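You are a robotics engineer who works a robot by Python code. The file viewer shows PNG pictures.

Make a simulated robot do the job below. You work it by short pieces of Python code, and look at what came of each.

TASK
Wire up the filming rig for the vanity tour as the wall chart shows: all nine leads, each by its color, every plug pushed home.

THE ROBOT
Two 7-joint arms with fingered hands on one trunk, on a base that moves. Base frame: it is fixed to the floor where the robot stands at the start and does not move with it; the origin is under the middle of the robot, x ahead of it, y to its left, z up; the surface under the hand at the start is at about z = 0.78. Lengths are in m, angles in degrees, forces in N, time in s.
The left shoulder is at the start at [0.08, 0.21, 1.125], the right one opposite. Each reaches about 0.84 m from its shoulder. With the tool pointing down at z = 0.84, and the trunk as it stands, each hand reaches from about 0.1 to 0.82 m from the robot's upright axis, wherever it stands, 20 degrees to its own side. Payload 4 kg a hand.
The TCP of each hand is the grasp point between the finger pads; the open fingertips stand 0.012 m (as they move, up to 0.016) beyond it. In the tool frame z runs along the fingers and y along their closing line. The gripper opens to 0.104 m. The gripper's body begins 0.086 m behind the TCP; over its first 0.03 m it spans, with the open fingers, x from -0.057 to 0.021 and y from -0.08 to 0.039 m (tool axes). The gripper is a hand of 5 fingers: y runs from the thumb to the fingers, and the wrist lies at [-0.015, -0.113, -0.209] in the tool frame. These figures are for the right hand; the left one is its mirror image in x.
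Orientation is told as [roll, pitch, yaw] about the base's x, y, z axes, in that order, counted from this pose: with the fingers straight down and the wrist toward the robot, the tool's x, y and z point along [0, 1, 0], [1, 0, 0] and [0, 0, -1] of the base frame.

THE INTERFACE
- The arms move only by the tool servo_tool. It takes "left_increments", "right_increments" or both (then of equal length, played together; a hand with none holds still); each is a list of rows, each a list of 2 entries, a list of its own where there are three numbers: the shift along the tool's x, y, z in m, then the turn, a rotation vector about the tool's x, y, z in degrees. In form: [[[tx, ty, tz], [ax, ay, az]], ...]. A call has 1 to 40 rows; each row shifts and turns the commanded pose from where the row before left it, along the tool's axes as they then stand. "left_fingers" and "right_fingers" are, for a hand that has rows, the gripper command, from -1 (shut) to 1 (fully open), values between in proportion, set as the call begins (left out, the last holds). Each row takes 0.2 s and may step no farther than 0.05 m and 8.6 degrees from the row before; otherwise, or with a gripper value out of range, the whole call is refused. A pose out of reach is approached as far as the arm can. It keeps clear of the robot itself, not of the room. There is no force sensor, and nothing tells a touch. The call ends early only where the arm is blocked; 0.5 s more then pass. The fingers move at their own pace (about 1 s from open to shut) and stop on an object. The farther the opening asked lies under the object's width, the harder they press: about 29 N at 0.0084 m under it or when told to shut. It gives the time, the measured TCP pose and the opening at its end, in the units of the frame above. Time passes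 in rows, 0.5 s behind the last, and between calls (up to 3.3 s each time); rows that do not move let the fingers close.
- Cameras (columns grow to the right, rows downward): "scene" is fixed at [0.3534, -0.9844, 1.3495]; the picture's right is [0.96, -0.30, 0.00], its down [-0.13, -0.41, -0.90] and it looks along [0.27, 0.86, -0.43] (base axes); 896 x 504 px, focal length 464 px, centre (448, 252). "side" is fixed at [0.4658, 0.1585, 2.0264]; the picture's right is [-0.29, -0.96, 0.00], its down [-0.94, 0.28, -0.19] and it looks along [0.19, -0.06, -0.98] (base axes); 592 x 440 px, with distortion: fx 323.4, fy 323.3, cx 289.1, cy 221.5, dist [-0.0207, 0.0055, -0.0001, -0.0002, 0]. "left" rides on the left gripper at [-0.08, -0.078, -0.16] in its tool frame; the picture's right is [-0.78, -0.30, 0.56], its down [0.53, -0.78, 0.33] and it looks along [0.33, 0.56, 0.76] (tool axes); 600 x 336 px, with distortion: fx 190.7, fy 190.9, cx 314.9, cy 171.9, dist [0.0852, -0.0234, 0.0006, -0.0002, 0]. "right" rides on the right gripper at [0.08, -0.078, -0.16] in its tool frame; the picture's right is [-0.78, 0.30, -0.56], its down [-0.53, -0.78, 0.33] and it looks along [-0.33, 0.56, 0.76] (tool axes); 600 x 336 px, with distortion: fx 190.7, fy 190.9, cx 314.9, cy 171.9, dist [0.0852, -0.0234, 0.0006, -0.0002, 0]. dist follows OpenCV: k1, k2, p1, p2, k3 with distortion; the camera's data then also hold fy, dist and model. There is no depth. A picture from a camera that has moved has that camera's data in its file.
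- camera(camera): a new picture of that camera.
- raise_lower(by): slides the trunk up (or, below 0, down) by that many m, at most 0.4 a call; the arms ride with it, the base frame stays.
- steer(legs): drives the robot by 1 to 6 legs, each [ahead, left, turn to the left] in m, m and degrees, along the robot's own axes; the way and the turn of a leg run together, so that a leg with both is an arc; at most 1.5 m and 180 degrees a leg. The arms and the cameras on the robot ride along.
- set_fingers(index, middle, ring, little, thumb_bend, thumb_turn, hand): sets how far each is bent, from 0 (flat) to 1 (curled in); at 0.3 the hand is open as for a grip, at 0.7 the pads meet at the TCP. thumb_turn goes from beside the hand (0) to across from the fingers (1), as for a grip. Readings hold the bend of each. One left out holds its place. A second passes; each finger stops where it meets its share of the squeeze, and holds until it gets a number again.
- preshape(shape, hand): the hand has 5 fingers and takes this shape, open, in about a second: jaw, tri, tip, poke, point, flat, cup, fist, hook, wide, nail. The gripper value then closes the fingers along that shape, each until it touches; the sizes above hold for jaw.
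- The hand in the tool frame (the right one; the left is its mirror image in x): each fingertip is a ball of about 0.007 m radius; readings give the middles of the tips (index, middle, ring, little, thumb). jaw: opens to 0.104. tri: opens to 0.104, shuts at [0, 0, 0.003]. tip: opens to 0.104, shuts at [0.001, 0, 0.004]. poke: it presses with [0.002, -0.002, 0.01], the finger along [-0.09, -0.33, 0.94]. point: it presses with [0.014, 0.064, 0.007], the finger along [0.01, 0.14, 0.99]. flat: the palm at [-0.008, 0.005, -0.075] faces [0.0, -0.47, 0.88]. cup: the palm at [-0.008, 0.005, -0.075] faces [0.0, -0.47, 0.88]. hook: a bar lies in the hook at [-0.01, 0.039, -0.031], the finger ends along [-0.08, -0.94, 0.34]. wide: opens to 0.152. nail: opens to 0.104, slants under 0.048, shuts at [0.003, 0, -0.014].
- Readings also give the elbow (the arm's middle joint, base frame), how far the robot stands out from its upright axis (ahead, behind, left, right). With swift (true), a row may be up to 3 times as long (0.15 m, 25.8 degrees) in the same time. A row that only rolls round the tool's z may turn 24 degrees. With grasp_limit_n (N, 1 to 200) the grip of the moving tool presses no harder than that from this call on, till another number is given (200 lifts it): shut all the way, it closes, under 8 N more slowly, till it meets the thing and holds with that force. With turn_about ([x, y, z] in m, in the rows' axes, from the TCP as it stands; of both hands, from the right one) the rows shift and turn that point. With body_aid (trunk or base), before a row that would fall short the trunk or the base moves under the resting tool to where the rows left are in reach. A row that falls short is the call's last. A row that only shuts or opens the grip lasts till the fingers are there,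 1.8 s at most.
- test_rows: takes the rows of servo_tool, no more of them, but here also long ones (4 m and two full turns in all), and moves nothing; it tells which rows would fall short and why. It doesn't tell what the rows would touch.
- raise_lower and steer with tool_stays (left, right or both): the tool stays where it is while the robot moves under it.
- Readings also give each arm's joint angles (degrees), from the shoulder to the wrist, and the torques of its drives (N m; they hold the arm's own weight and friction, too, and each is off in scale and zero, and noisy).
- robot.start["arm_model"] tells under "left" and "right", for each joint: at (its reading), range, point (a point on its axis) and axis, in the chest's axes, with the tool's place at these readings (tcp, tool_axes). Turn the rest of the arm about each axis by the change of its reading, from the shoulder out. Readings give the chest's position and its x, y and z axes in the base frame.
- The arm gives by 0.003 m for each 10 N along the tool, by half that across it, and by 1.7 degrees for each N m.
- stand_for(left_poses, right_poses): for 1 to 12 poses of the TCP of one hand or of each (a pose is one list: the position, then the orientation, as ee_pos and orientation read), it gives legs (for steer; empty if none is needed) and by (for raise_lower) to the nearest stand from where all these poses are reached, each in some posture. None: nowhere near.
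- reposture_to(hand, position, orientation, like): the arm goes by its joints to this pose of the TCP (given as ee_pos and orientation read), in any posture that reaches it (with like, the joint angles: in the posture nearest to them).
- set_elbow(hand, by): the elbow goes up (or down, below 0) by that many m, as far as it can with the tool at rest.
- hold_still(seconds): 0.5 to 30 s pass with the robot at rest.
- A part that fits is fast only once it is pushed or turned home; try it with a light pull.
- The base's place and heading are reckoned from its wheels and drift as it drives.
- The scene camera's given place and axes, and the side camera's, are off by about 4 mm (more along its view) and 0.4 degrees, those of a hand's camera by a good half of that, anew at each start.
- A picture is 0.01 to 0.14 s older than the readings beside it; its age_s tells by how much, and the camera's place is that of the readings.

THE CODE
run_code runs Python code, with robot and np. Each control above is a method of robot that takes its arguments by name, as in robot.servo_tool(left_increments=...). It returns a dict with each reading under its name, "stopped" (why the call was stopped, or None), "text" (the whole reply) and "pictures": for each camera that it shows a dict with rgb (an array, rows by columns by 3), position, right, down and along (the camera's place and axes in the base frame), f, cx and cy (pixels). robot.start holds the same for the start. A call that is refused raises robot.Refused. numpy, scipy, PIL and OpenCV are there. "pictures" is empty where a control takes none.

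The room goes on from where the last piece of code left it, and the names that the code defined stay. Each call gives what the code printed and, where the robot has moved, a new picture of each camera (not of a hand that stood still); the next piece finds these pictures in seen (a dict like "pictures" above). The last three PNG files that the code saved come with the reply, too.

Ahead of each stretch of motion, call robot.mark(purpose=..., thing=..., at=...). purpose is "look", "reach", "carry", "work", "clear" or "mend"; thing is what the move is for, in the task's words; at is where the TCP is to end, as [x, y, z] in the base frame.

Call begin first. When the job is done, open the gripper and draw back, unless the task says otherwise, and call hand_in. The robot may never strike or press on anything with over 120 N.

Request:
begin()

```text
The code runs in /workdir/runs/start0.
clock: 0.0
left_ee_pos: [0.3893, 0.4129, 1.117]
left_orientation: [0.0, 0.1, 0.0]
left_width: 0.1033
left_shape: jaw
left_bend: [0.3, 0.3, 0.3, 0.3, 0.3, 0.97]
left_fingertips: [[-0.0065, 0.0581, 0.0031], [0.0108, 0.0592, 0.0039], [0.0278, 0.0599, -0.0003], [0.0429, 0.0568, -0.0193], [-0.0002, -0.0585, 0.0027]]
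left_joint angles: [86.3, 89.3, -41.3, 100.1, 89.2, -102.0, 12.3]
left_joint torques: [0.38, 11.87, 3.75, -0.78, -0.22, 0.93, 0.14]
left_elbow: [0.0844, 0.51, 1.108]
right_ee_pos: [0.4158, -0.2398, 1.0419]
right_orientation: [0.0, -0.1, 0.0]
right_width: 0.1035
right_shape: jaw
right_bend: [0.3, 0.3, 0.3, 0.3, 0.3, 0.97]
right_fingertips: [[0.0064, 0.0584, 0.0027], [-0.011, 0.0583, 0.0047], [-0.0283, 0.0586, 0.0002], [-0.0435, 0.0566, -0.0186], [-0.0002, -0.0588, 0.0021]]
right_joint angles: [54.4, 74.9, -42.7, 121.5, 65.2, -115.3, 42.8]
right_joint torques: [-0.23, 10.41, 3.42, -0.76, -0.5, 0.68, 0.09]
right_elbow: [0.2348, -0.4511, 1.0318]
trunk travel left (down, up): [-0.5, 0.34]
robot x, y, heading: [0.0027, 0.0009, 0.1]
stands out: [0.492, 0.27, 0.567, 0.527]
chest position: [0.0024, 0.0008, 1.1246]
chest axes: [[1.0, 0.0, -0.0019], [0.0, 1.0, -0.0005], [0.0019, 0.0005, 1.0]]
at 0 s; pictures: scene, right, left, side
```

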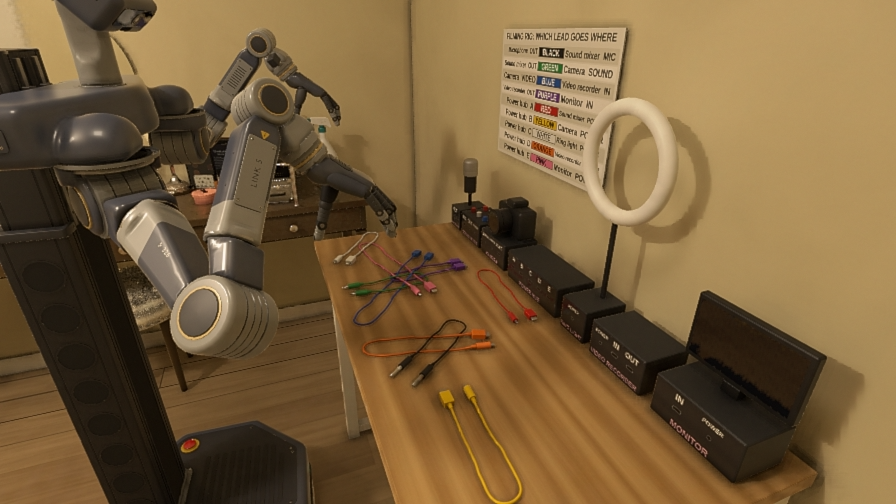

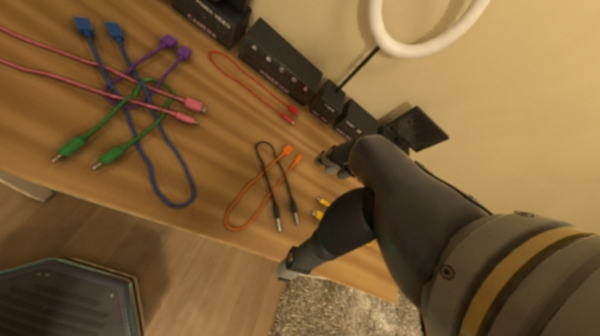

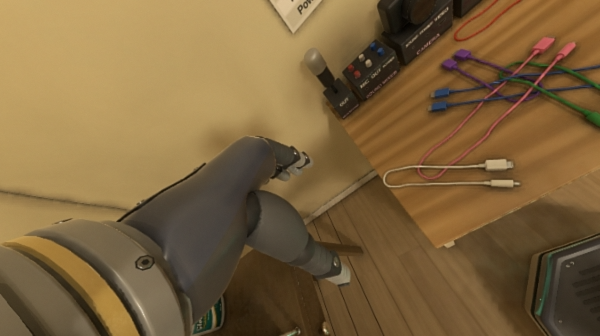

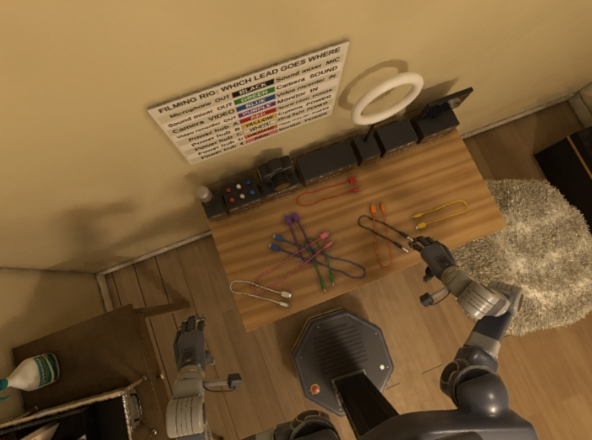

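```python
import numpy as np, cv2, json
from PIL import Image
print(robot.start.keys())
for k,p in robot.start['pictures'].items():
    print(k,{a:(b if a!='rgb' else b.shape) for a,b in p.items()})
print(json.dumps(robot.start['arm_model'],default=str))
def crop(img,x0,y0,x1,y1,s,name):
    im=Image.fromarray(img[y0:y1,x0:x1]).resize((int((x1-x0)*s),int((y1-y0)*s)),Image.BICUBIC); im.save(name)
S=robot.start['pictures']
crop(S['scene']['rgb'],480,15,650,200,6,'a.png')
crop(S['scene']['rgb'],320,180,640,400,4,'b.png')
crop(S['side']['rgb'],140,30,500,340,3.5,'c.png')
```

```text
dict_keys(['stopped', 'text', 'clock', 'left_ee_pos', 'left_orientation', 'left_width', 'left_shape', 'left_bend', 'left_fingertips', 'left_joint angles', 'left_joint torques', 'left_elbow', 'right_ee_pos', 'right_orientation', 'right_width', 'right_shape', 'right_bend', 'right_fingertips', 'right_joint angles', 'right_joint torques', 'right_elbow', 'trunk travel left (down, up)', 'robot x, y, heading', 'stands out', 'chest position', 'chest axes', 'pictures', 'arm_model'])
scene {'position': array([ 0.3534, -0.9844,  1.3495]), 'right': array([ 0.9552, -0.2959,  0.    ]), 'down': array([-0.126 , -0.4067, -0.9048]), 'along': array([ 0.2677,  0.8643, -0.4258]), 'f': 463.7, 'cx': 448.0, 'cy': 252.0, 'age_s': 0.02, 'rgb': (504, 896, 3)}
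right {'position': array([ 0.336 , -0.1589,  1.2029]), 'right': array([ 0.2963, -0.7765,  0.556 ]), 'down': array([-0.7767, -0.5348, -0.3329]), 'along': array([ 0.5558, -0.3332, -0.7616]), 'f': 190.7, 'cx': 314.9, 'cy': 171.9, 'fy': 190.9, 'dist': array([ 0.0852, -0.0234,  0.0006, -0.0002,  0.    ]), 'model': 'radial', 'age_s': 0.033, 'rgb': (336, 600, 3)}
left {'position': array([0.3123, 0.3343, 1.2753]), 'right': array([-0.2972, -0.7765, -0.5556]), 'down': array([-0.7765,  0.5351, -0.3326]), 'along': array([ 0.5556,  0.3326, -0.7619]), 'f': 190.7, 'cx': 314.9, 'cy': 171.9, 'fy': 190.9, 'dist': array([ 0.0852, -0.0234,  0.0006, -0.0002,  0.    ]), 'model': 'radial', 'age_s': 0.045, 'rgb': (336, 600, 3)}
side {'position': array([0.4658, 0.1585, 2.0264]), 'right': array([-0.2884, -0.9575,  0.    ]), 'down': array([-0.9393,  0.2829, -0.1941]), 'along': array([ 0.1859, -0.056 , -0.981 ]), 'f': 323.4, 'cx': 289.1, 'cy': 221.5, 'fy': 323.3, 'dist': array([-0.0207,  0.0055, -0.0001, -0.0002,  0.    ]), 'model': 'radial', 'age_s': 0.038, 'rgb': (440, 592, 3)}
{"left": {"at": [86.3, 89.25, -41.31, 100.1, 89.24, -101.99, 12.26], "range": [[-107.0, 107.0], [-66.0, 124.0], [-147.0, 147.0], [2.0, 147.0], [-164.0, 164.0], [-115.0, 115.0], [-172.0, 172.0]], "point": [[0.0777, 0.2095, 0.0703], [0.0779, 0.2095, 0.0003], [0.0837, 0.2993, -0.0008], [0.0841, 0.5095, -0.0184], [0.1416, 0.47, 0.0505], [0.2715, 0.4276, 0.202], [0.3137, 0.4277, 0.1462]], "axis": [[-0.0019, -0.0005, 1.0], [0.9979, -0.0646, 0.0019], [-0.0646, -0.9978, 0.0124], [0.7503, -0.0568, -0.6587], [-0.6364, 0.2078, -0.7428], [-0.1691, -0.9772, -0.1284], [-0.6039, -0.0002, 0.7971]], "slides": [false, false, false, false, false, false, false], "tcp": [0.3855, 0.4127, -0.0069], "tool_axes": [[-0.0002, 1.0, 0.0002], [1.0, 0.0002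, 0.0026], [0.0026, 0.0002, -1.0]]}, "right": {"at": [54.36, 74.93, -42.75, 121.49, 65.19, -115.28, 42.85], "range": [[-107.0, 107.0], [-66.0, 124.0], [-147.0, 147.0], [2.0, 147.0], [-164.0, 164.0], [-115.0, 115.0], [-172.0, 172.0]], "point": [[0.0777, -0.2105, 0.0701], [0.0779, -0.2105, 0.0001], [0.1286, -0.2811, -0.0232], [0.2336, -0.4507, -0.0919], [0.243, -0.3808, -0.0237], [0.2981, -0.2555, 0.1275], [0.3404, -0.2554, 0.0718]], "axis": [[0.0019, 0.0005, -1.0], [-0.8127, -0.5827, -0.0018], [0.5631, -0.7846, -0.2594], [-0.4952, -0.5716, 0.6542], [0.2701, 0.6145, 0.7413], [0.5417, -0.7334, 0.4106], [0.6045, 0.0005, -0.7966]], "slides": [false, false, false, false, false, false, false], "tcp": [0.4123, -0.2403, -0.0813], "tool_axes": [[0.0, 1.0, 0.0007], [1.0, 0.0, 0.0033], [0.0033, 0.0007, -1.0]]}}
at 0 s; pictures: a.png, b.png, c.png
```

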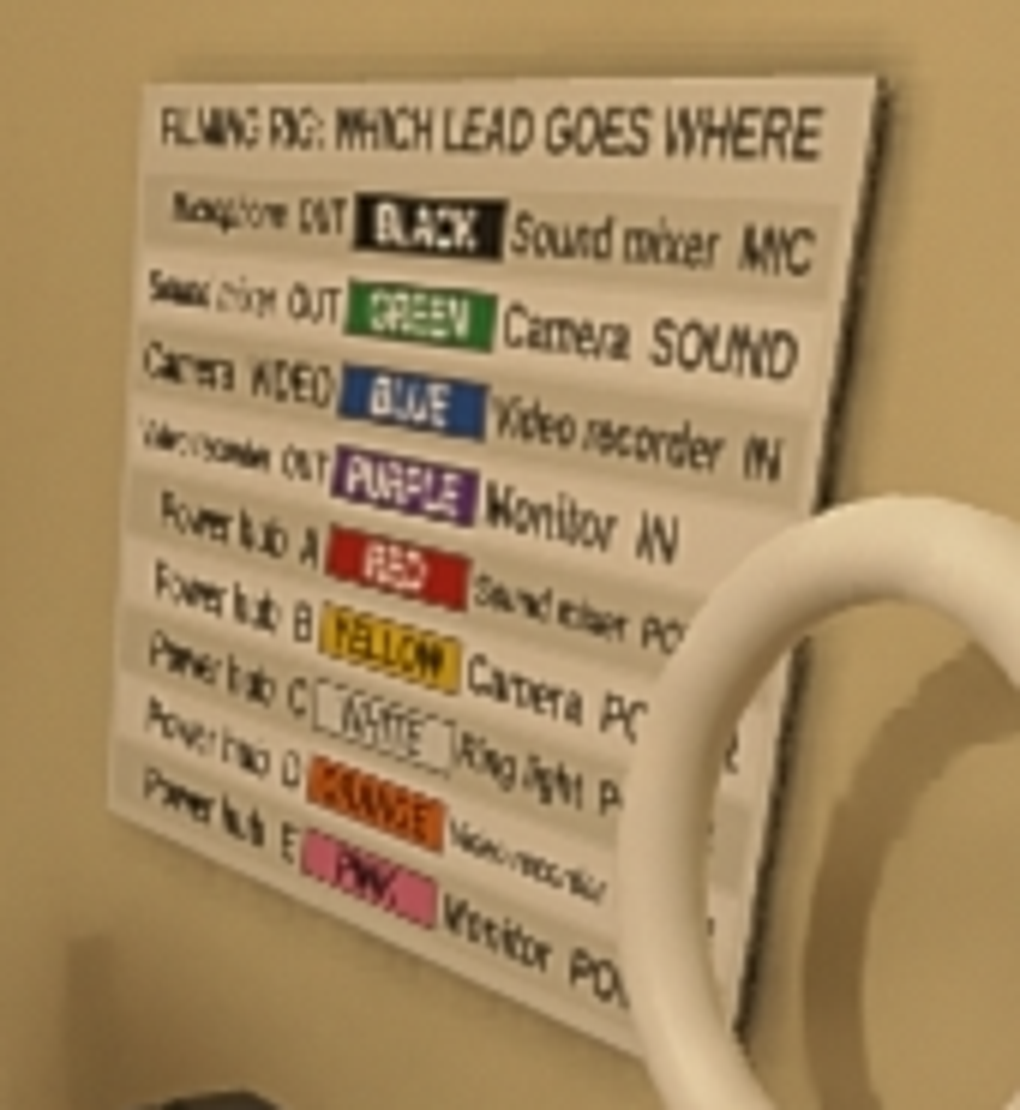

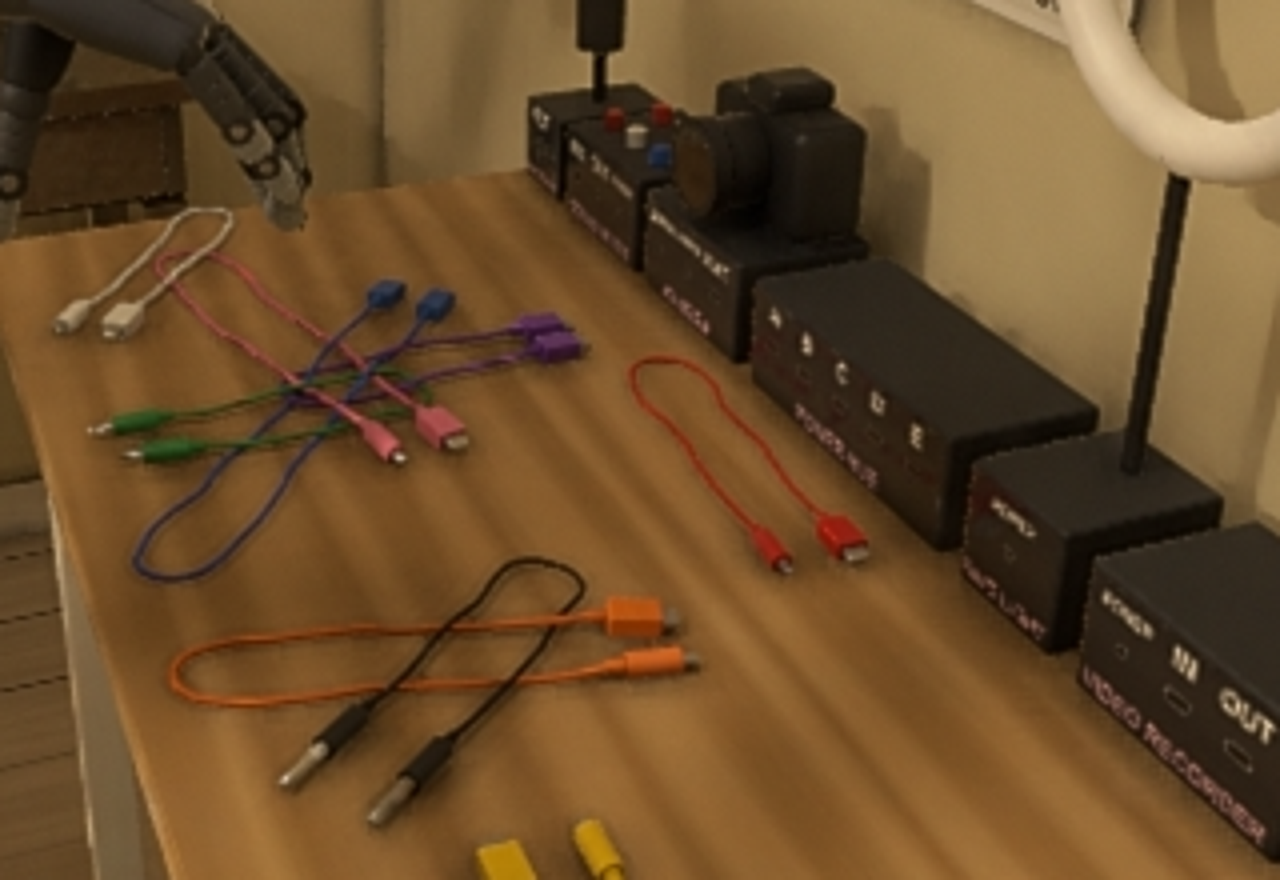

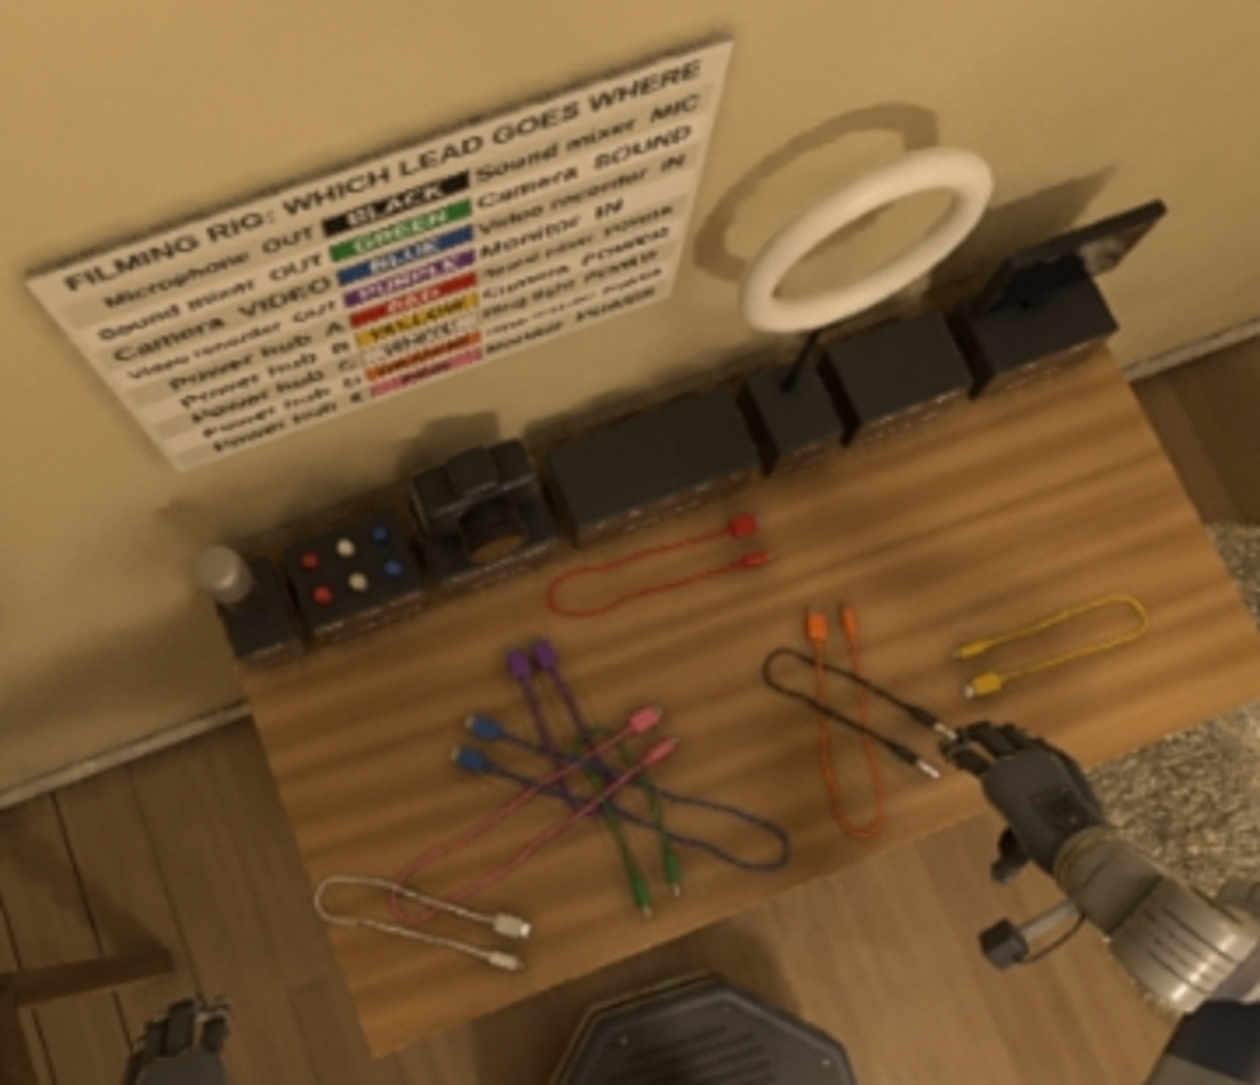

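```python
import time
from scipy.spatial.transform import Rotation as Rot
def grab(cam,n=6):
    acc=None
    for i in range(n):
        r=robot.camera(camera=cam); p=r['pictures'][cam]
        acc=p['rgb'].astype(np.float32) if acc is None else acc+p['rgb']
    q=dict(p); q['rgb']=np.clip(acc/n,0,255).astype(np.uint8); q['f32']=acc/n; q['read']={k:v for k,v in r.items() if k not in('pictures','text')}
    return q
def Kd(p):
    K=np.array([[p['f'],0,p['cx']],[0,p.get('fy',p['f']),p['cy']],[0,0,1.]]); d=np.array(p.get('dist',np.zeros(5)),float); return K,d
def Rc(p): return np.array([p['right'],p['down'],p['along']],float)
def proj(p,X):
    X=np.atleast_2d(np.array(X,float)); Y=(X-p['position'])@Rc(p).T
    K,d=Kd(p); x=Y[:,0]/Y[:,2]; y=Y[:,1]/Y[:,2]; r2=x*x+y*y
    k=1+d[0]*r2+d[1]*r2*r2+d[4]*r2**3
    xd=x*k+2*d[2]*x*y+d[3]*(r2+2*x*x); yd=y*k+d[2]*(r2+2*y*y)+2*d[3]*x*y
    return np.stack([K[0,0]*xd+K[0,2],K[1,1]*yd+K[1,2]],1)
def ray(p,uv):
    K,d=Kd(p); uv=np.array(uv,float).reshape(-1,1,2)
    n=cv2.undistortPointsIter(uv,K,d,None,None,(cv2.TERM_CRITERIA_COUNT,50,1e-9)).reshape(-1,2)
    v=np.c_[n,np.ones(len(n))]@Rc(p); return v/np.linalg.norm(v,axis=1)[:,None]
def onplane(p,uv,val,ax=2):
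    v=ray(p,uv); t=(val-p['position'][ax])/v[:,ax]; return p['position']+v*t[:,None]
def tri(obs):
    A=np.zeros((3,3));b=np.zeros(3)
    for p,uv in obs:
        v=ray(p,uv)[0]; M=np.eye(3)-np.outer(v,v); A+=M; b+=M@p['position']
    X=np.linalg.solve(A,b); return X,[np.round(proj(p,X)[0]-uv,1) for p,uv in obs]
def ortho(p,o,eu,ev,w,h,res):
    u,v=np.meshgrid(np.arange(w)*res,np.arange(h)*res)
    X=np.array(o)+u.reshape(-1,1)*np.array(eu)+v.reshape(-1,1)*np.array(ev)
    uv=proj(p,X).astype(np.float32)
    return cv2.remap(p['rgb'],uv[:,0].reshape(h,w),uv[:,1].reshape(h,w),cv2.INTER_CUBIC)
def top(p,x0,x1,y0,y1,res=0.001,z=0.78,grid=0.05,gain=1.0):
    w=int((y1-y0)/res);h=int((x1-x0)/res)
    im=ortho(p,[x1,y1,z],[0,-1,0],[-1,0,0],w,h,res)
    im=np.clip(im.astype(float)*gain,0,255).astype(np.uint8).copy()
    if grid:
        for x in np.arange(np.ceil(x0/grid)*grid,x1,grid):
            r=int(round((x1-x)/res)); cv2.putText(im,'%.2f'%x,(0,r+4),0,0.4,(255,255,255),1)
            for y in np.arange(np.ceil(y0/grid)*grid,y1,grid):
                c=int(round((y1-y)/res)); cv2.drawMarker(im,(c,r),(0,255,255),0,5,1)
        for y in np.arange(np.ceil(y0/grid)*grid,y1,grid):
            c=int(round((y1-y)/res)); cv2.putText(im,'%.2f'%y,(c-18,12),0,0.4,(255,255,255),1)
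    return im
def save(im,name): Image.fromarray(im).save(name)
t=time.time()
P0={c:grab(c,8) for c in ['scene','side','left','right']}
print(time.time()-t, P0['scene']['read']['clock'],P0['right']['read']['clock'])
save(top(P0['side'],0.2,1.0,-0.85,0.5,0.001,gain=1.3),'a.png')
save(top(P0['scene'],0.2,1.0,-0.85,0.5,0.001,gain=1.3),'b.png')
save(top(P0['right'],0.2,1.0,-0.85,0.5,0.001,gain=1.3),'c.png')
```

```text
Traceback (most recent call last):
  File "code2", line 51, in <module>
    print(time.time()-t, P0['scene']['read']['clock'],P0['right']['read']['clock'])
                         ~~~~~~~~~~~~~~~~~~~^^^^^^^^^
KeyError: 'clock'
at 0 s; pictures: none, as the robot has not moved
```

```python
print(P0['scene']['read'], time.time()-t)
print(robot.camera(camera='scene')['text'])
save(top(P0['side'],0.2,1.0,-0.85,0.5,0.001,gain=1.3),'a.png')
save(top(P0['scene'],0.2,1.0,-0.85,0.5,0.001,gain=1.3),'b.png')
save(top(P0['right'],0.2,1.0,-0.85,0.5,0.001,gain=1.3),'c.png')
```

```text
{'stopped': None, 'taken': ''} 28.80553436279297
taken
at 0 s; pictures: a.png, b.png, c.png
```

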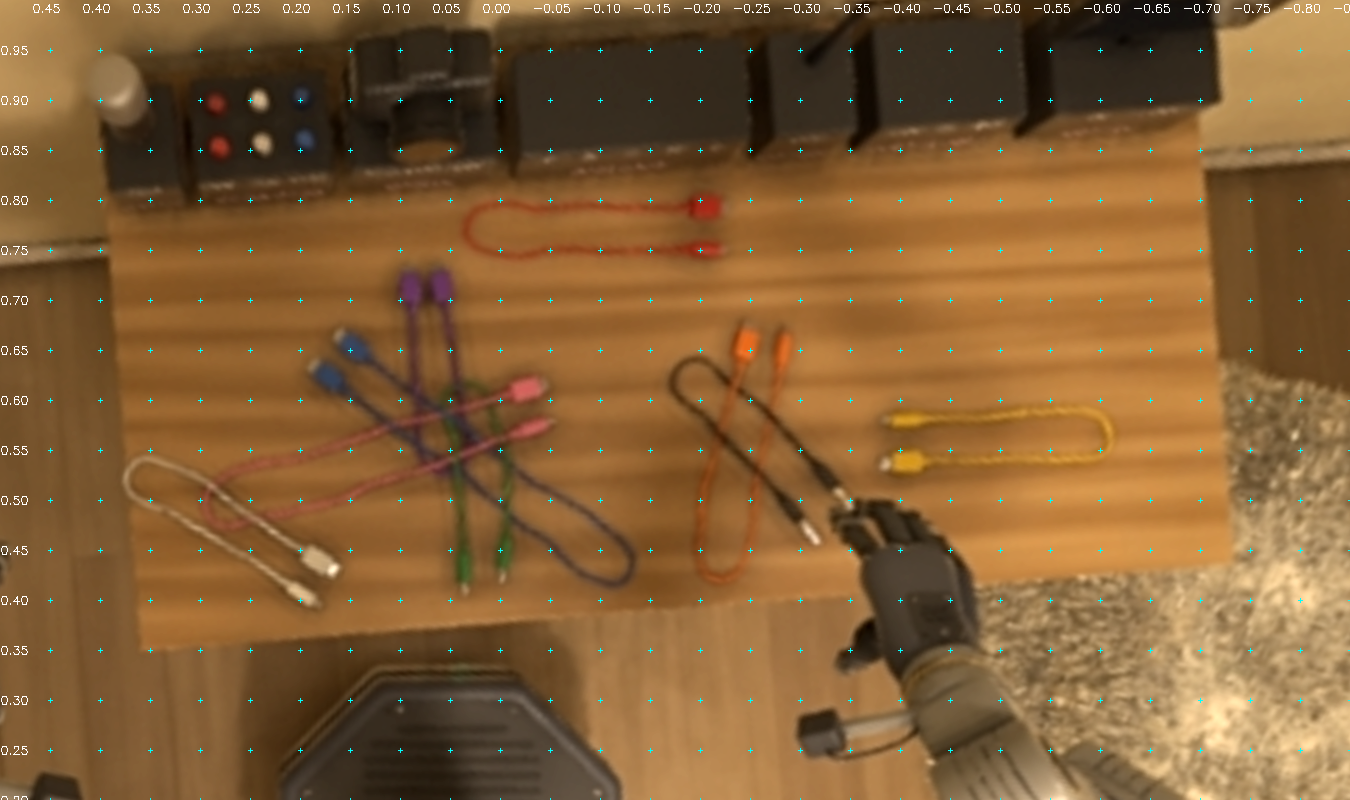

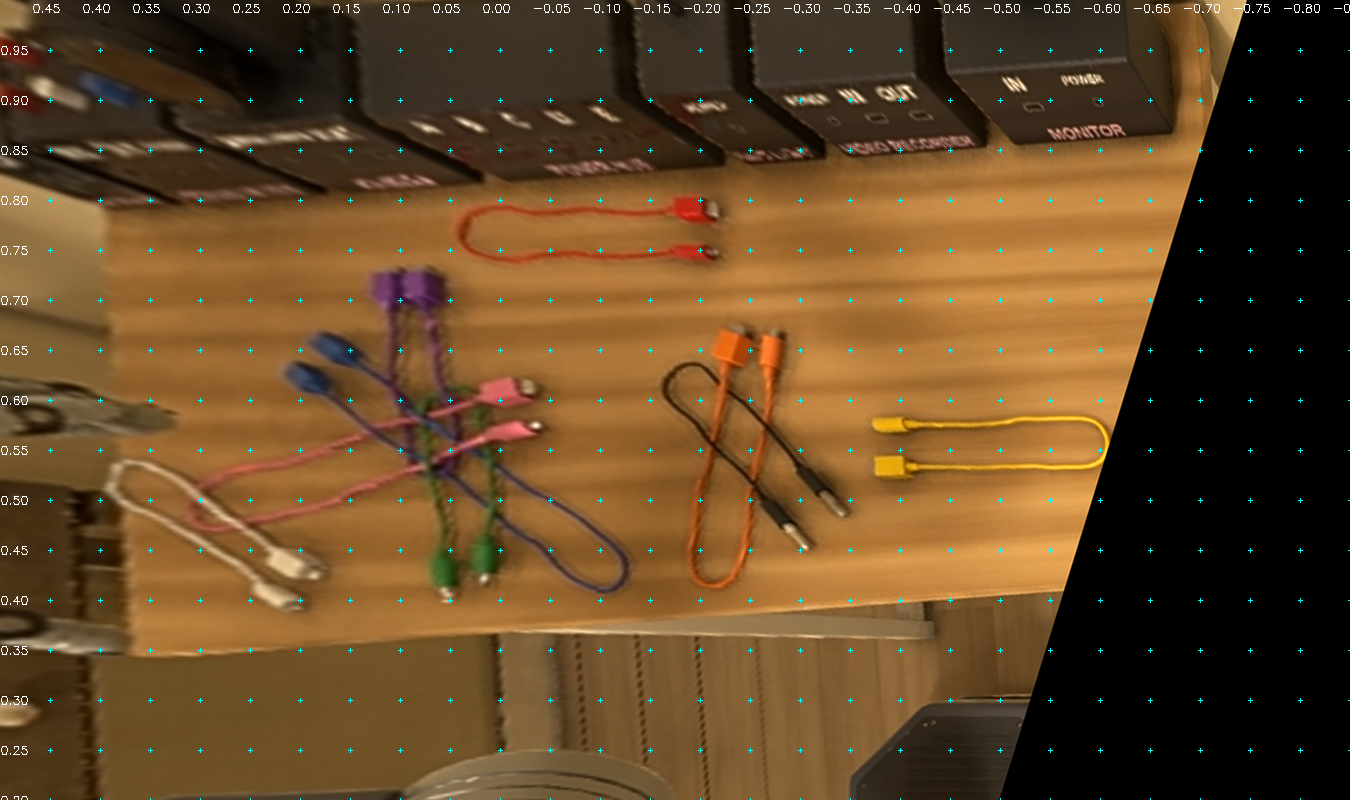

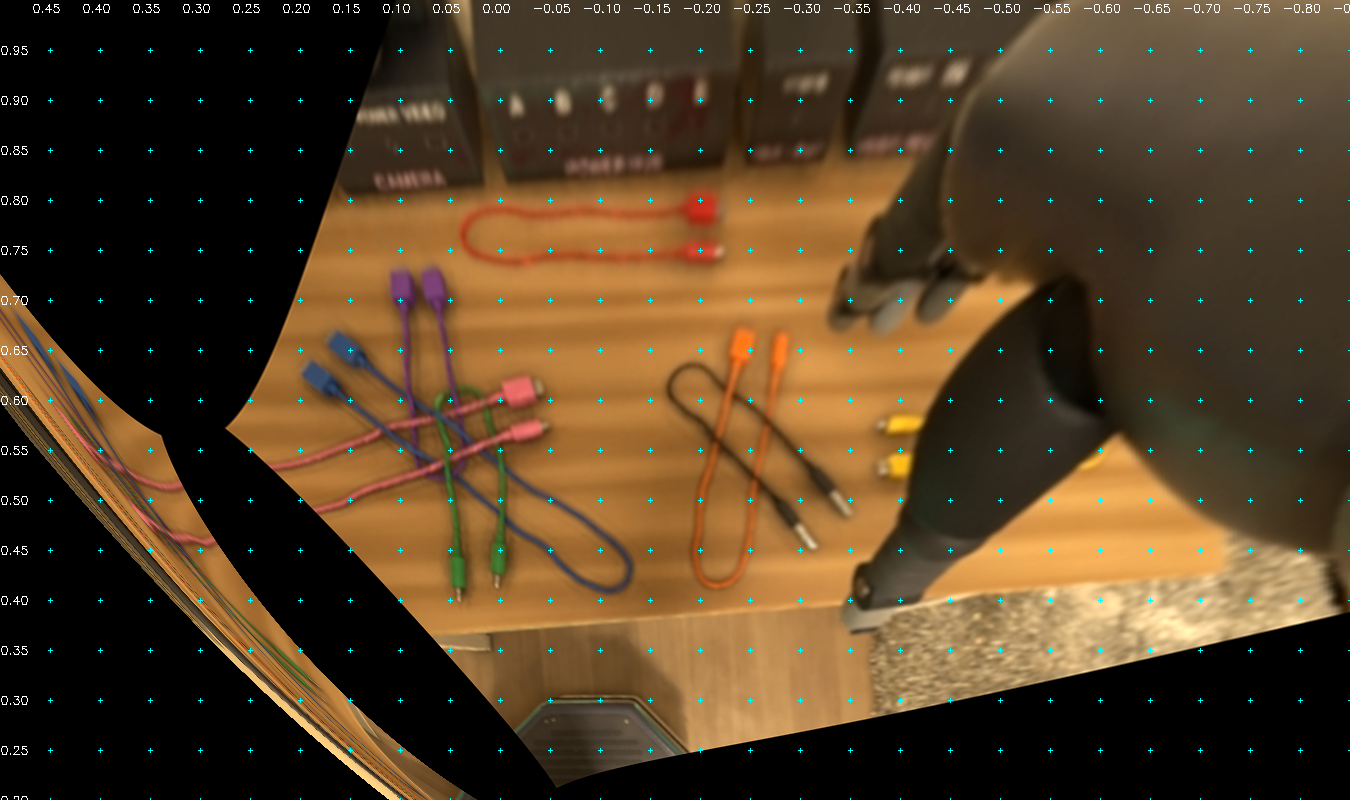

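```python
a=np.radians(4.3); EU=np.array([np.cos(a),np.sin(a),0]); EV=np.array([-np.sin(a),np.cos(a),0]); EZ=np.array([0,0,1.])
def T2B(u,v,z): return u*EU+v*EV+z*EZ
def B2T(X): X=np.array(X); return np.stack([X@EU,X@EV,X@EZ],-1)
def front(p,u,v0,v1,z0=0.77,z1=0.88,res=0.0004,gam=0.55,grid=0.02):
    w=int((v1-v0)/res);h=int((z1-z0)/res)
    im=ortho(p,T2B(u,v1,z1),-EV,-EZ,w,h,res)
    im=(255*np.clip(im/255.*1.5,0,1)**gam).astype(np.uint8).copy()
    if grid:
        for v in np.arange(np.ceil(v0/grid)*grid,v1,grid):
            c=int(round((v1-v)/res)); cv2.line(im,(c,0),(c,6),(0,255,255)); cv2.line(im,(c,h-6),(c,h),(0,255,255)); cv2.putText(im,'%.2f'%v,(c-16,18),0,0.35,(255,255,0),1)
        for z in np.arange(np.ceil(z0/grid)*grid,z1,grid):
            r=int(round((z1-z)/res)); cv2.line(im,(0,r),(8,r),(0,255,255)); cv2.putText(im,'%.2f'%z,(10,r+4),0,0.35,(255,255,0),1)
    return im
P0['scene']=grab('scene',16); P0['left']=grab('left',16); P0['right']=grab('right',16)
U0=0.82
save(np.vstack([front(P0[c],U0,-0.2,0.36) for c in ['scene','right','left','side']]),'a.png')
save(np.vstack([front(P0[c],U0,-0.76,-0.2) for c in ['scene','right','side']]),'b.png')
im=P0['scene']['rgb']; g=(255*np.clip(im/255.*1.5,0,1)**0.6).astype(np.uint8)
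crop(g,540,270,830,490,4.5,'c.png')
```

```text
at 0 s; pictures: a.png, b.png, c.png
```

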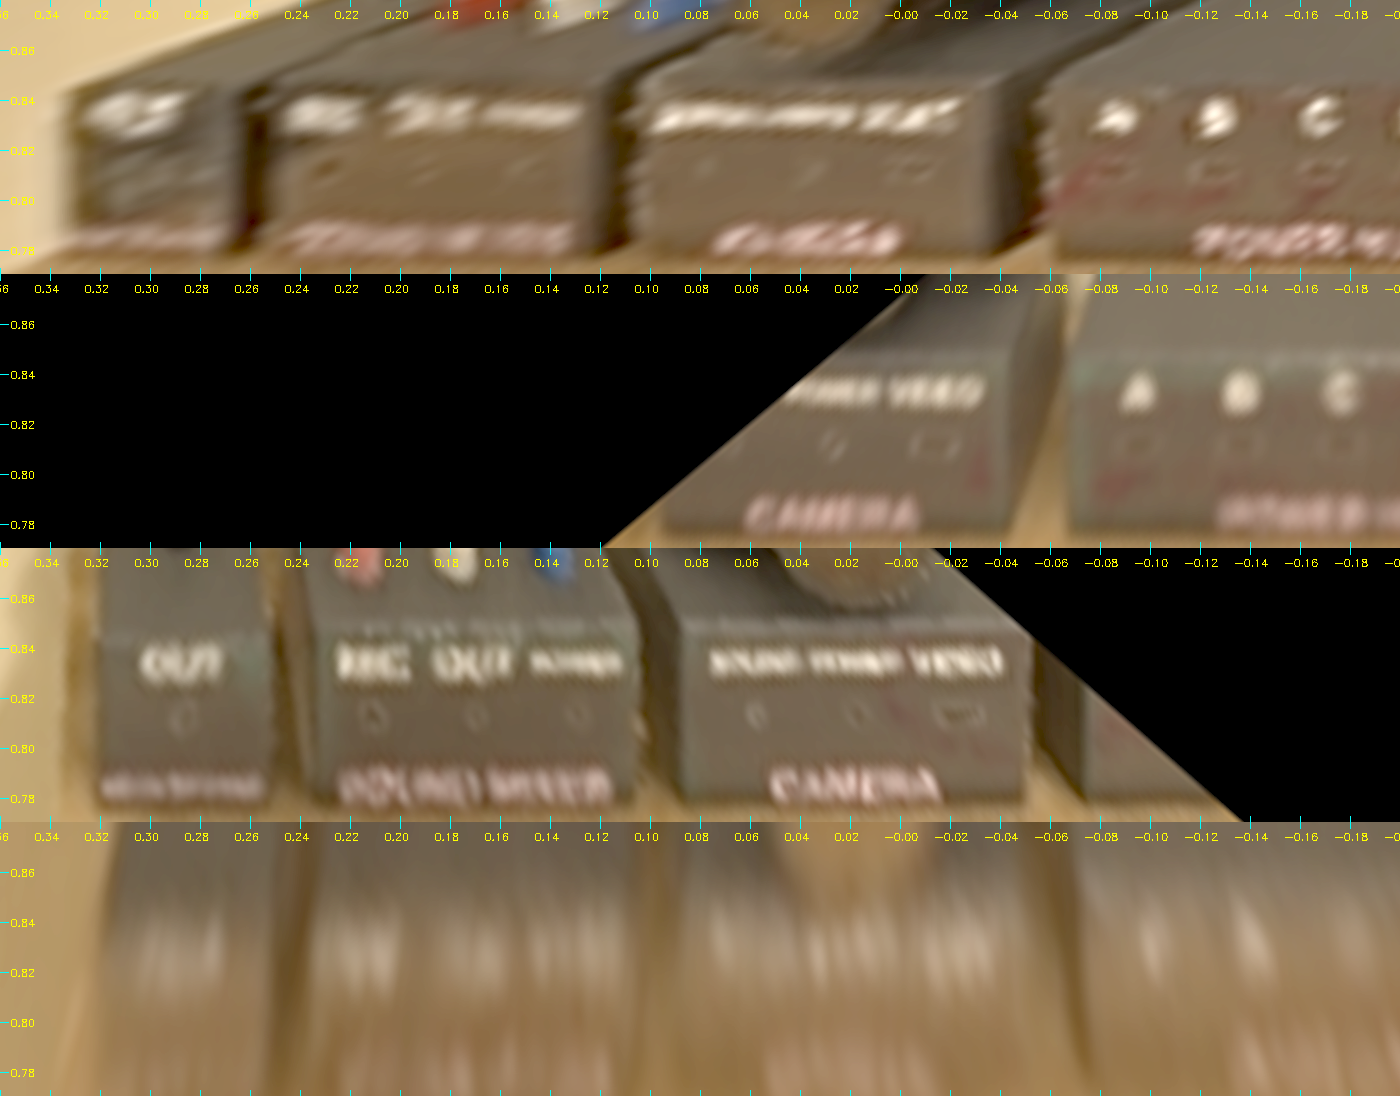

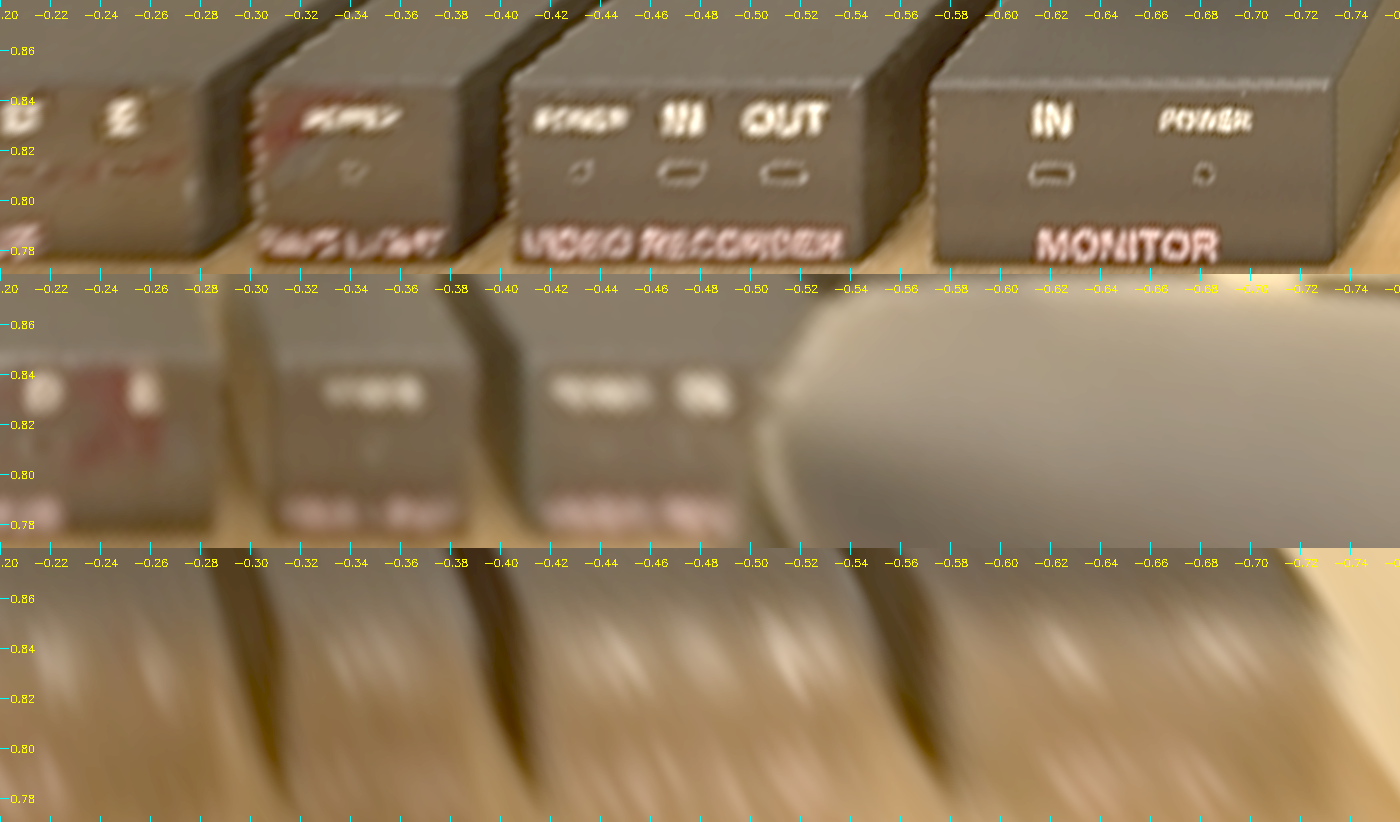

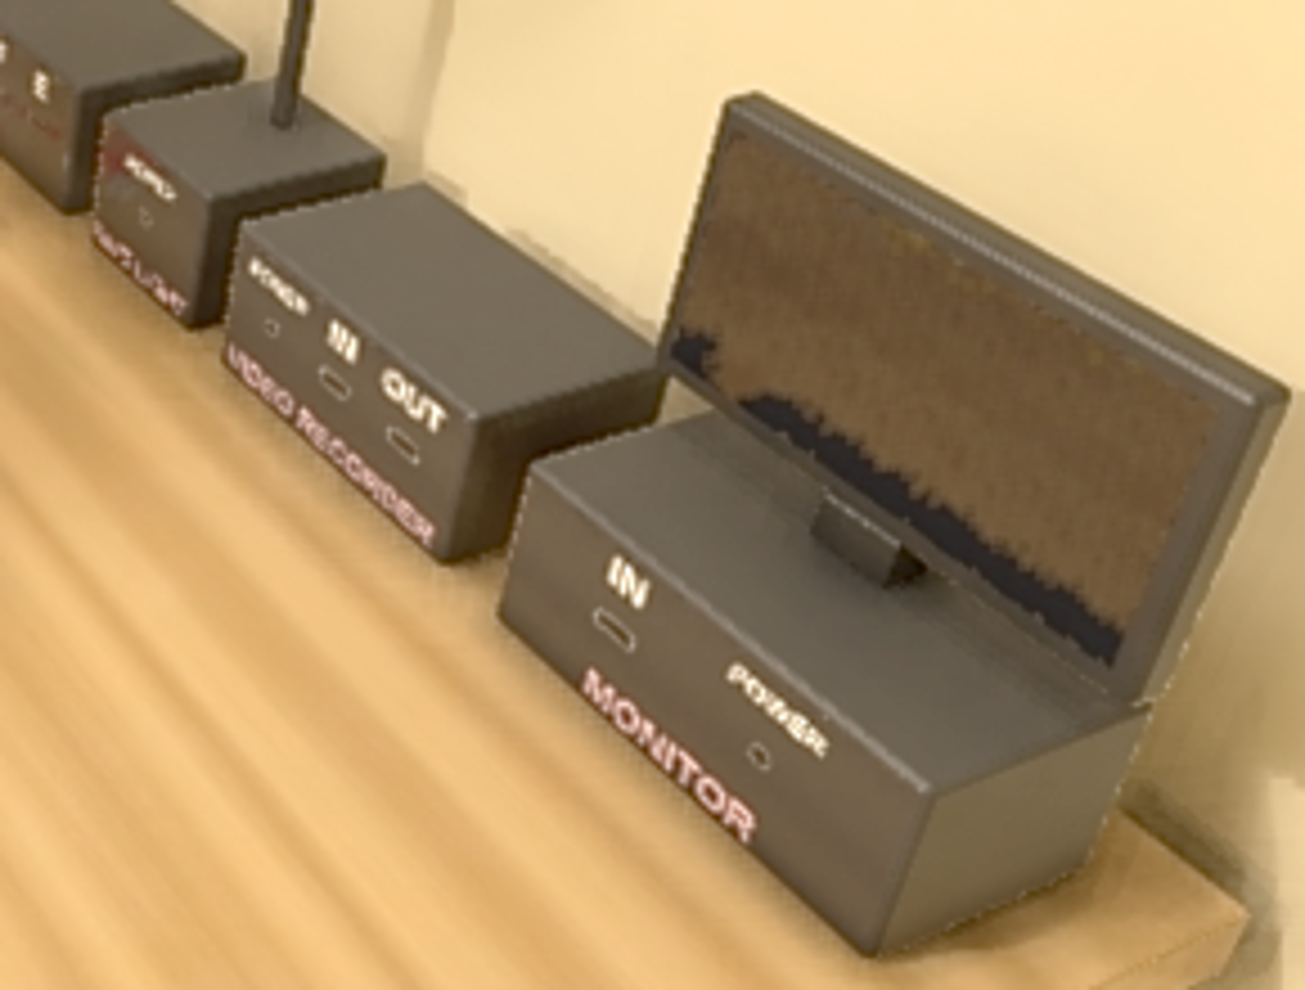

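```python
def gcrop(p,x0,y0,x1,y1,s,name=None,gain=1.3,gam=0.8):
    im=p['f32'] if 'f32' in p else p['rgb'].astype(np.float32)
    c=cv2.resize(im[y0:y1,x0:x1],None,fx=s,fy=s,interpolation=cv2.INTER_CUBIC)
    c=(255*np.clip(c/255*gain,0,1)**gam).astype(np.uint8)
    if name: save(c,name)
    return c
gcrop(P0['right'],0,0,230,215,6,'a.png')
gcrop(P0['left'],370,20,600,200,6,'b.png')
gcrop(P0['scene'],350,295,550,425,7,'c.png')
```

```text
at 0 s; pictures: a.png, b.png, c.png
```

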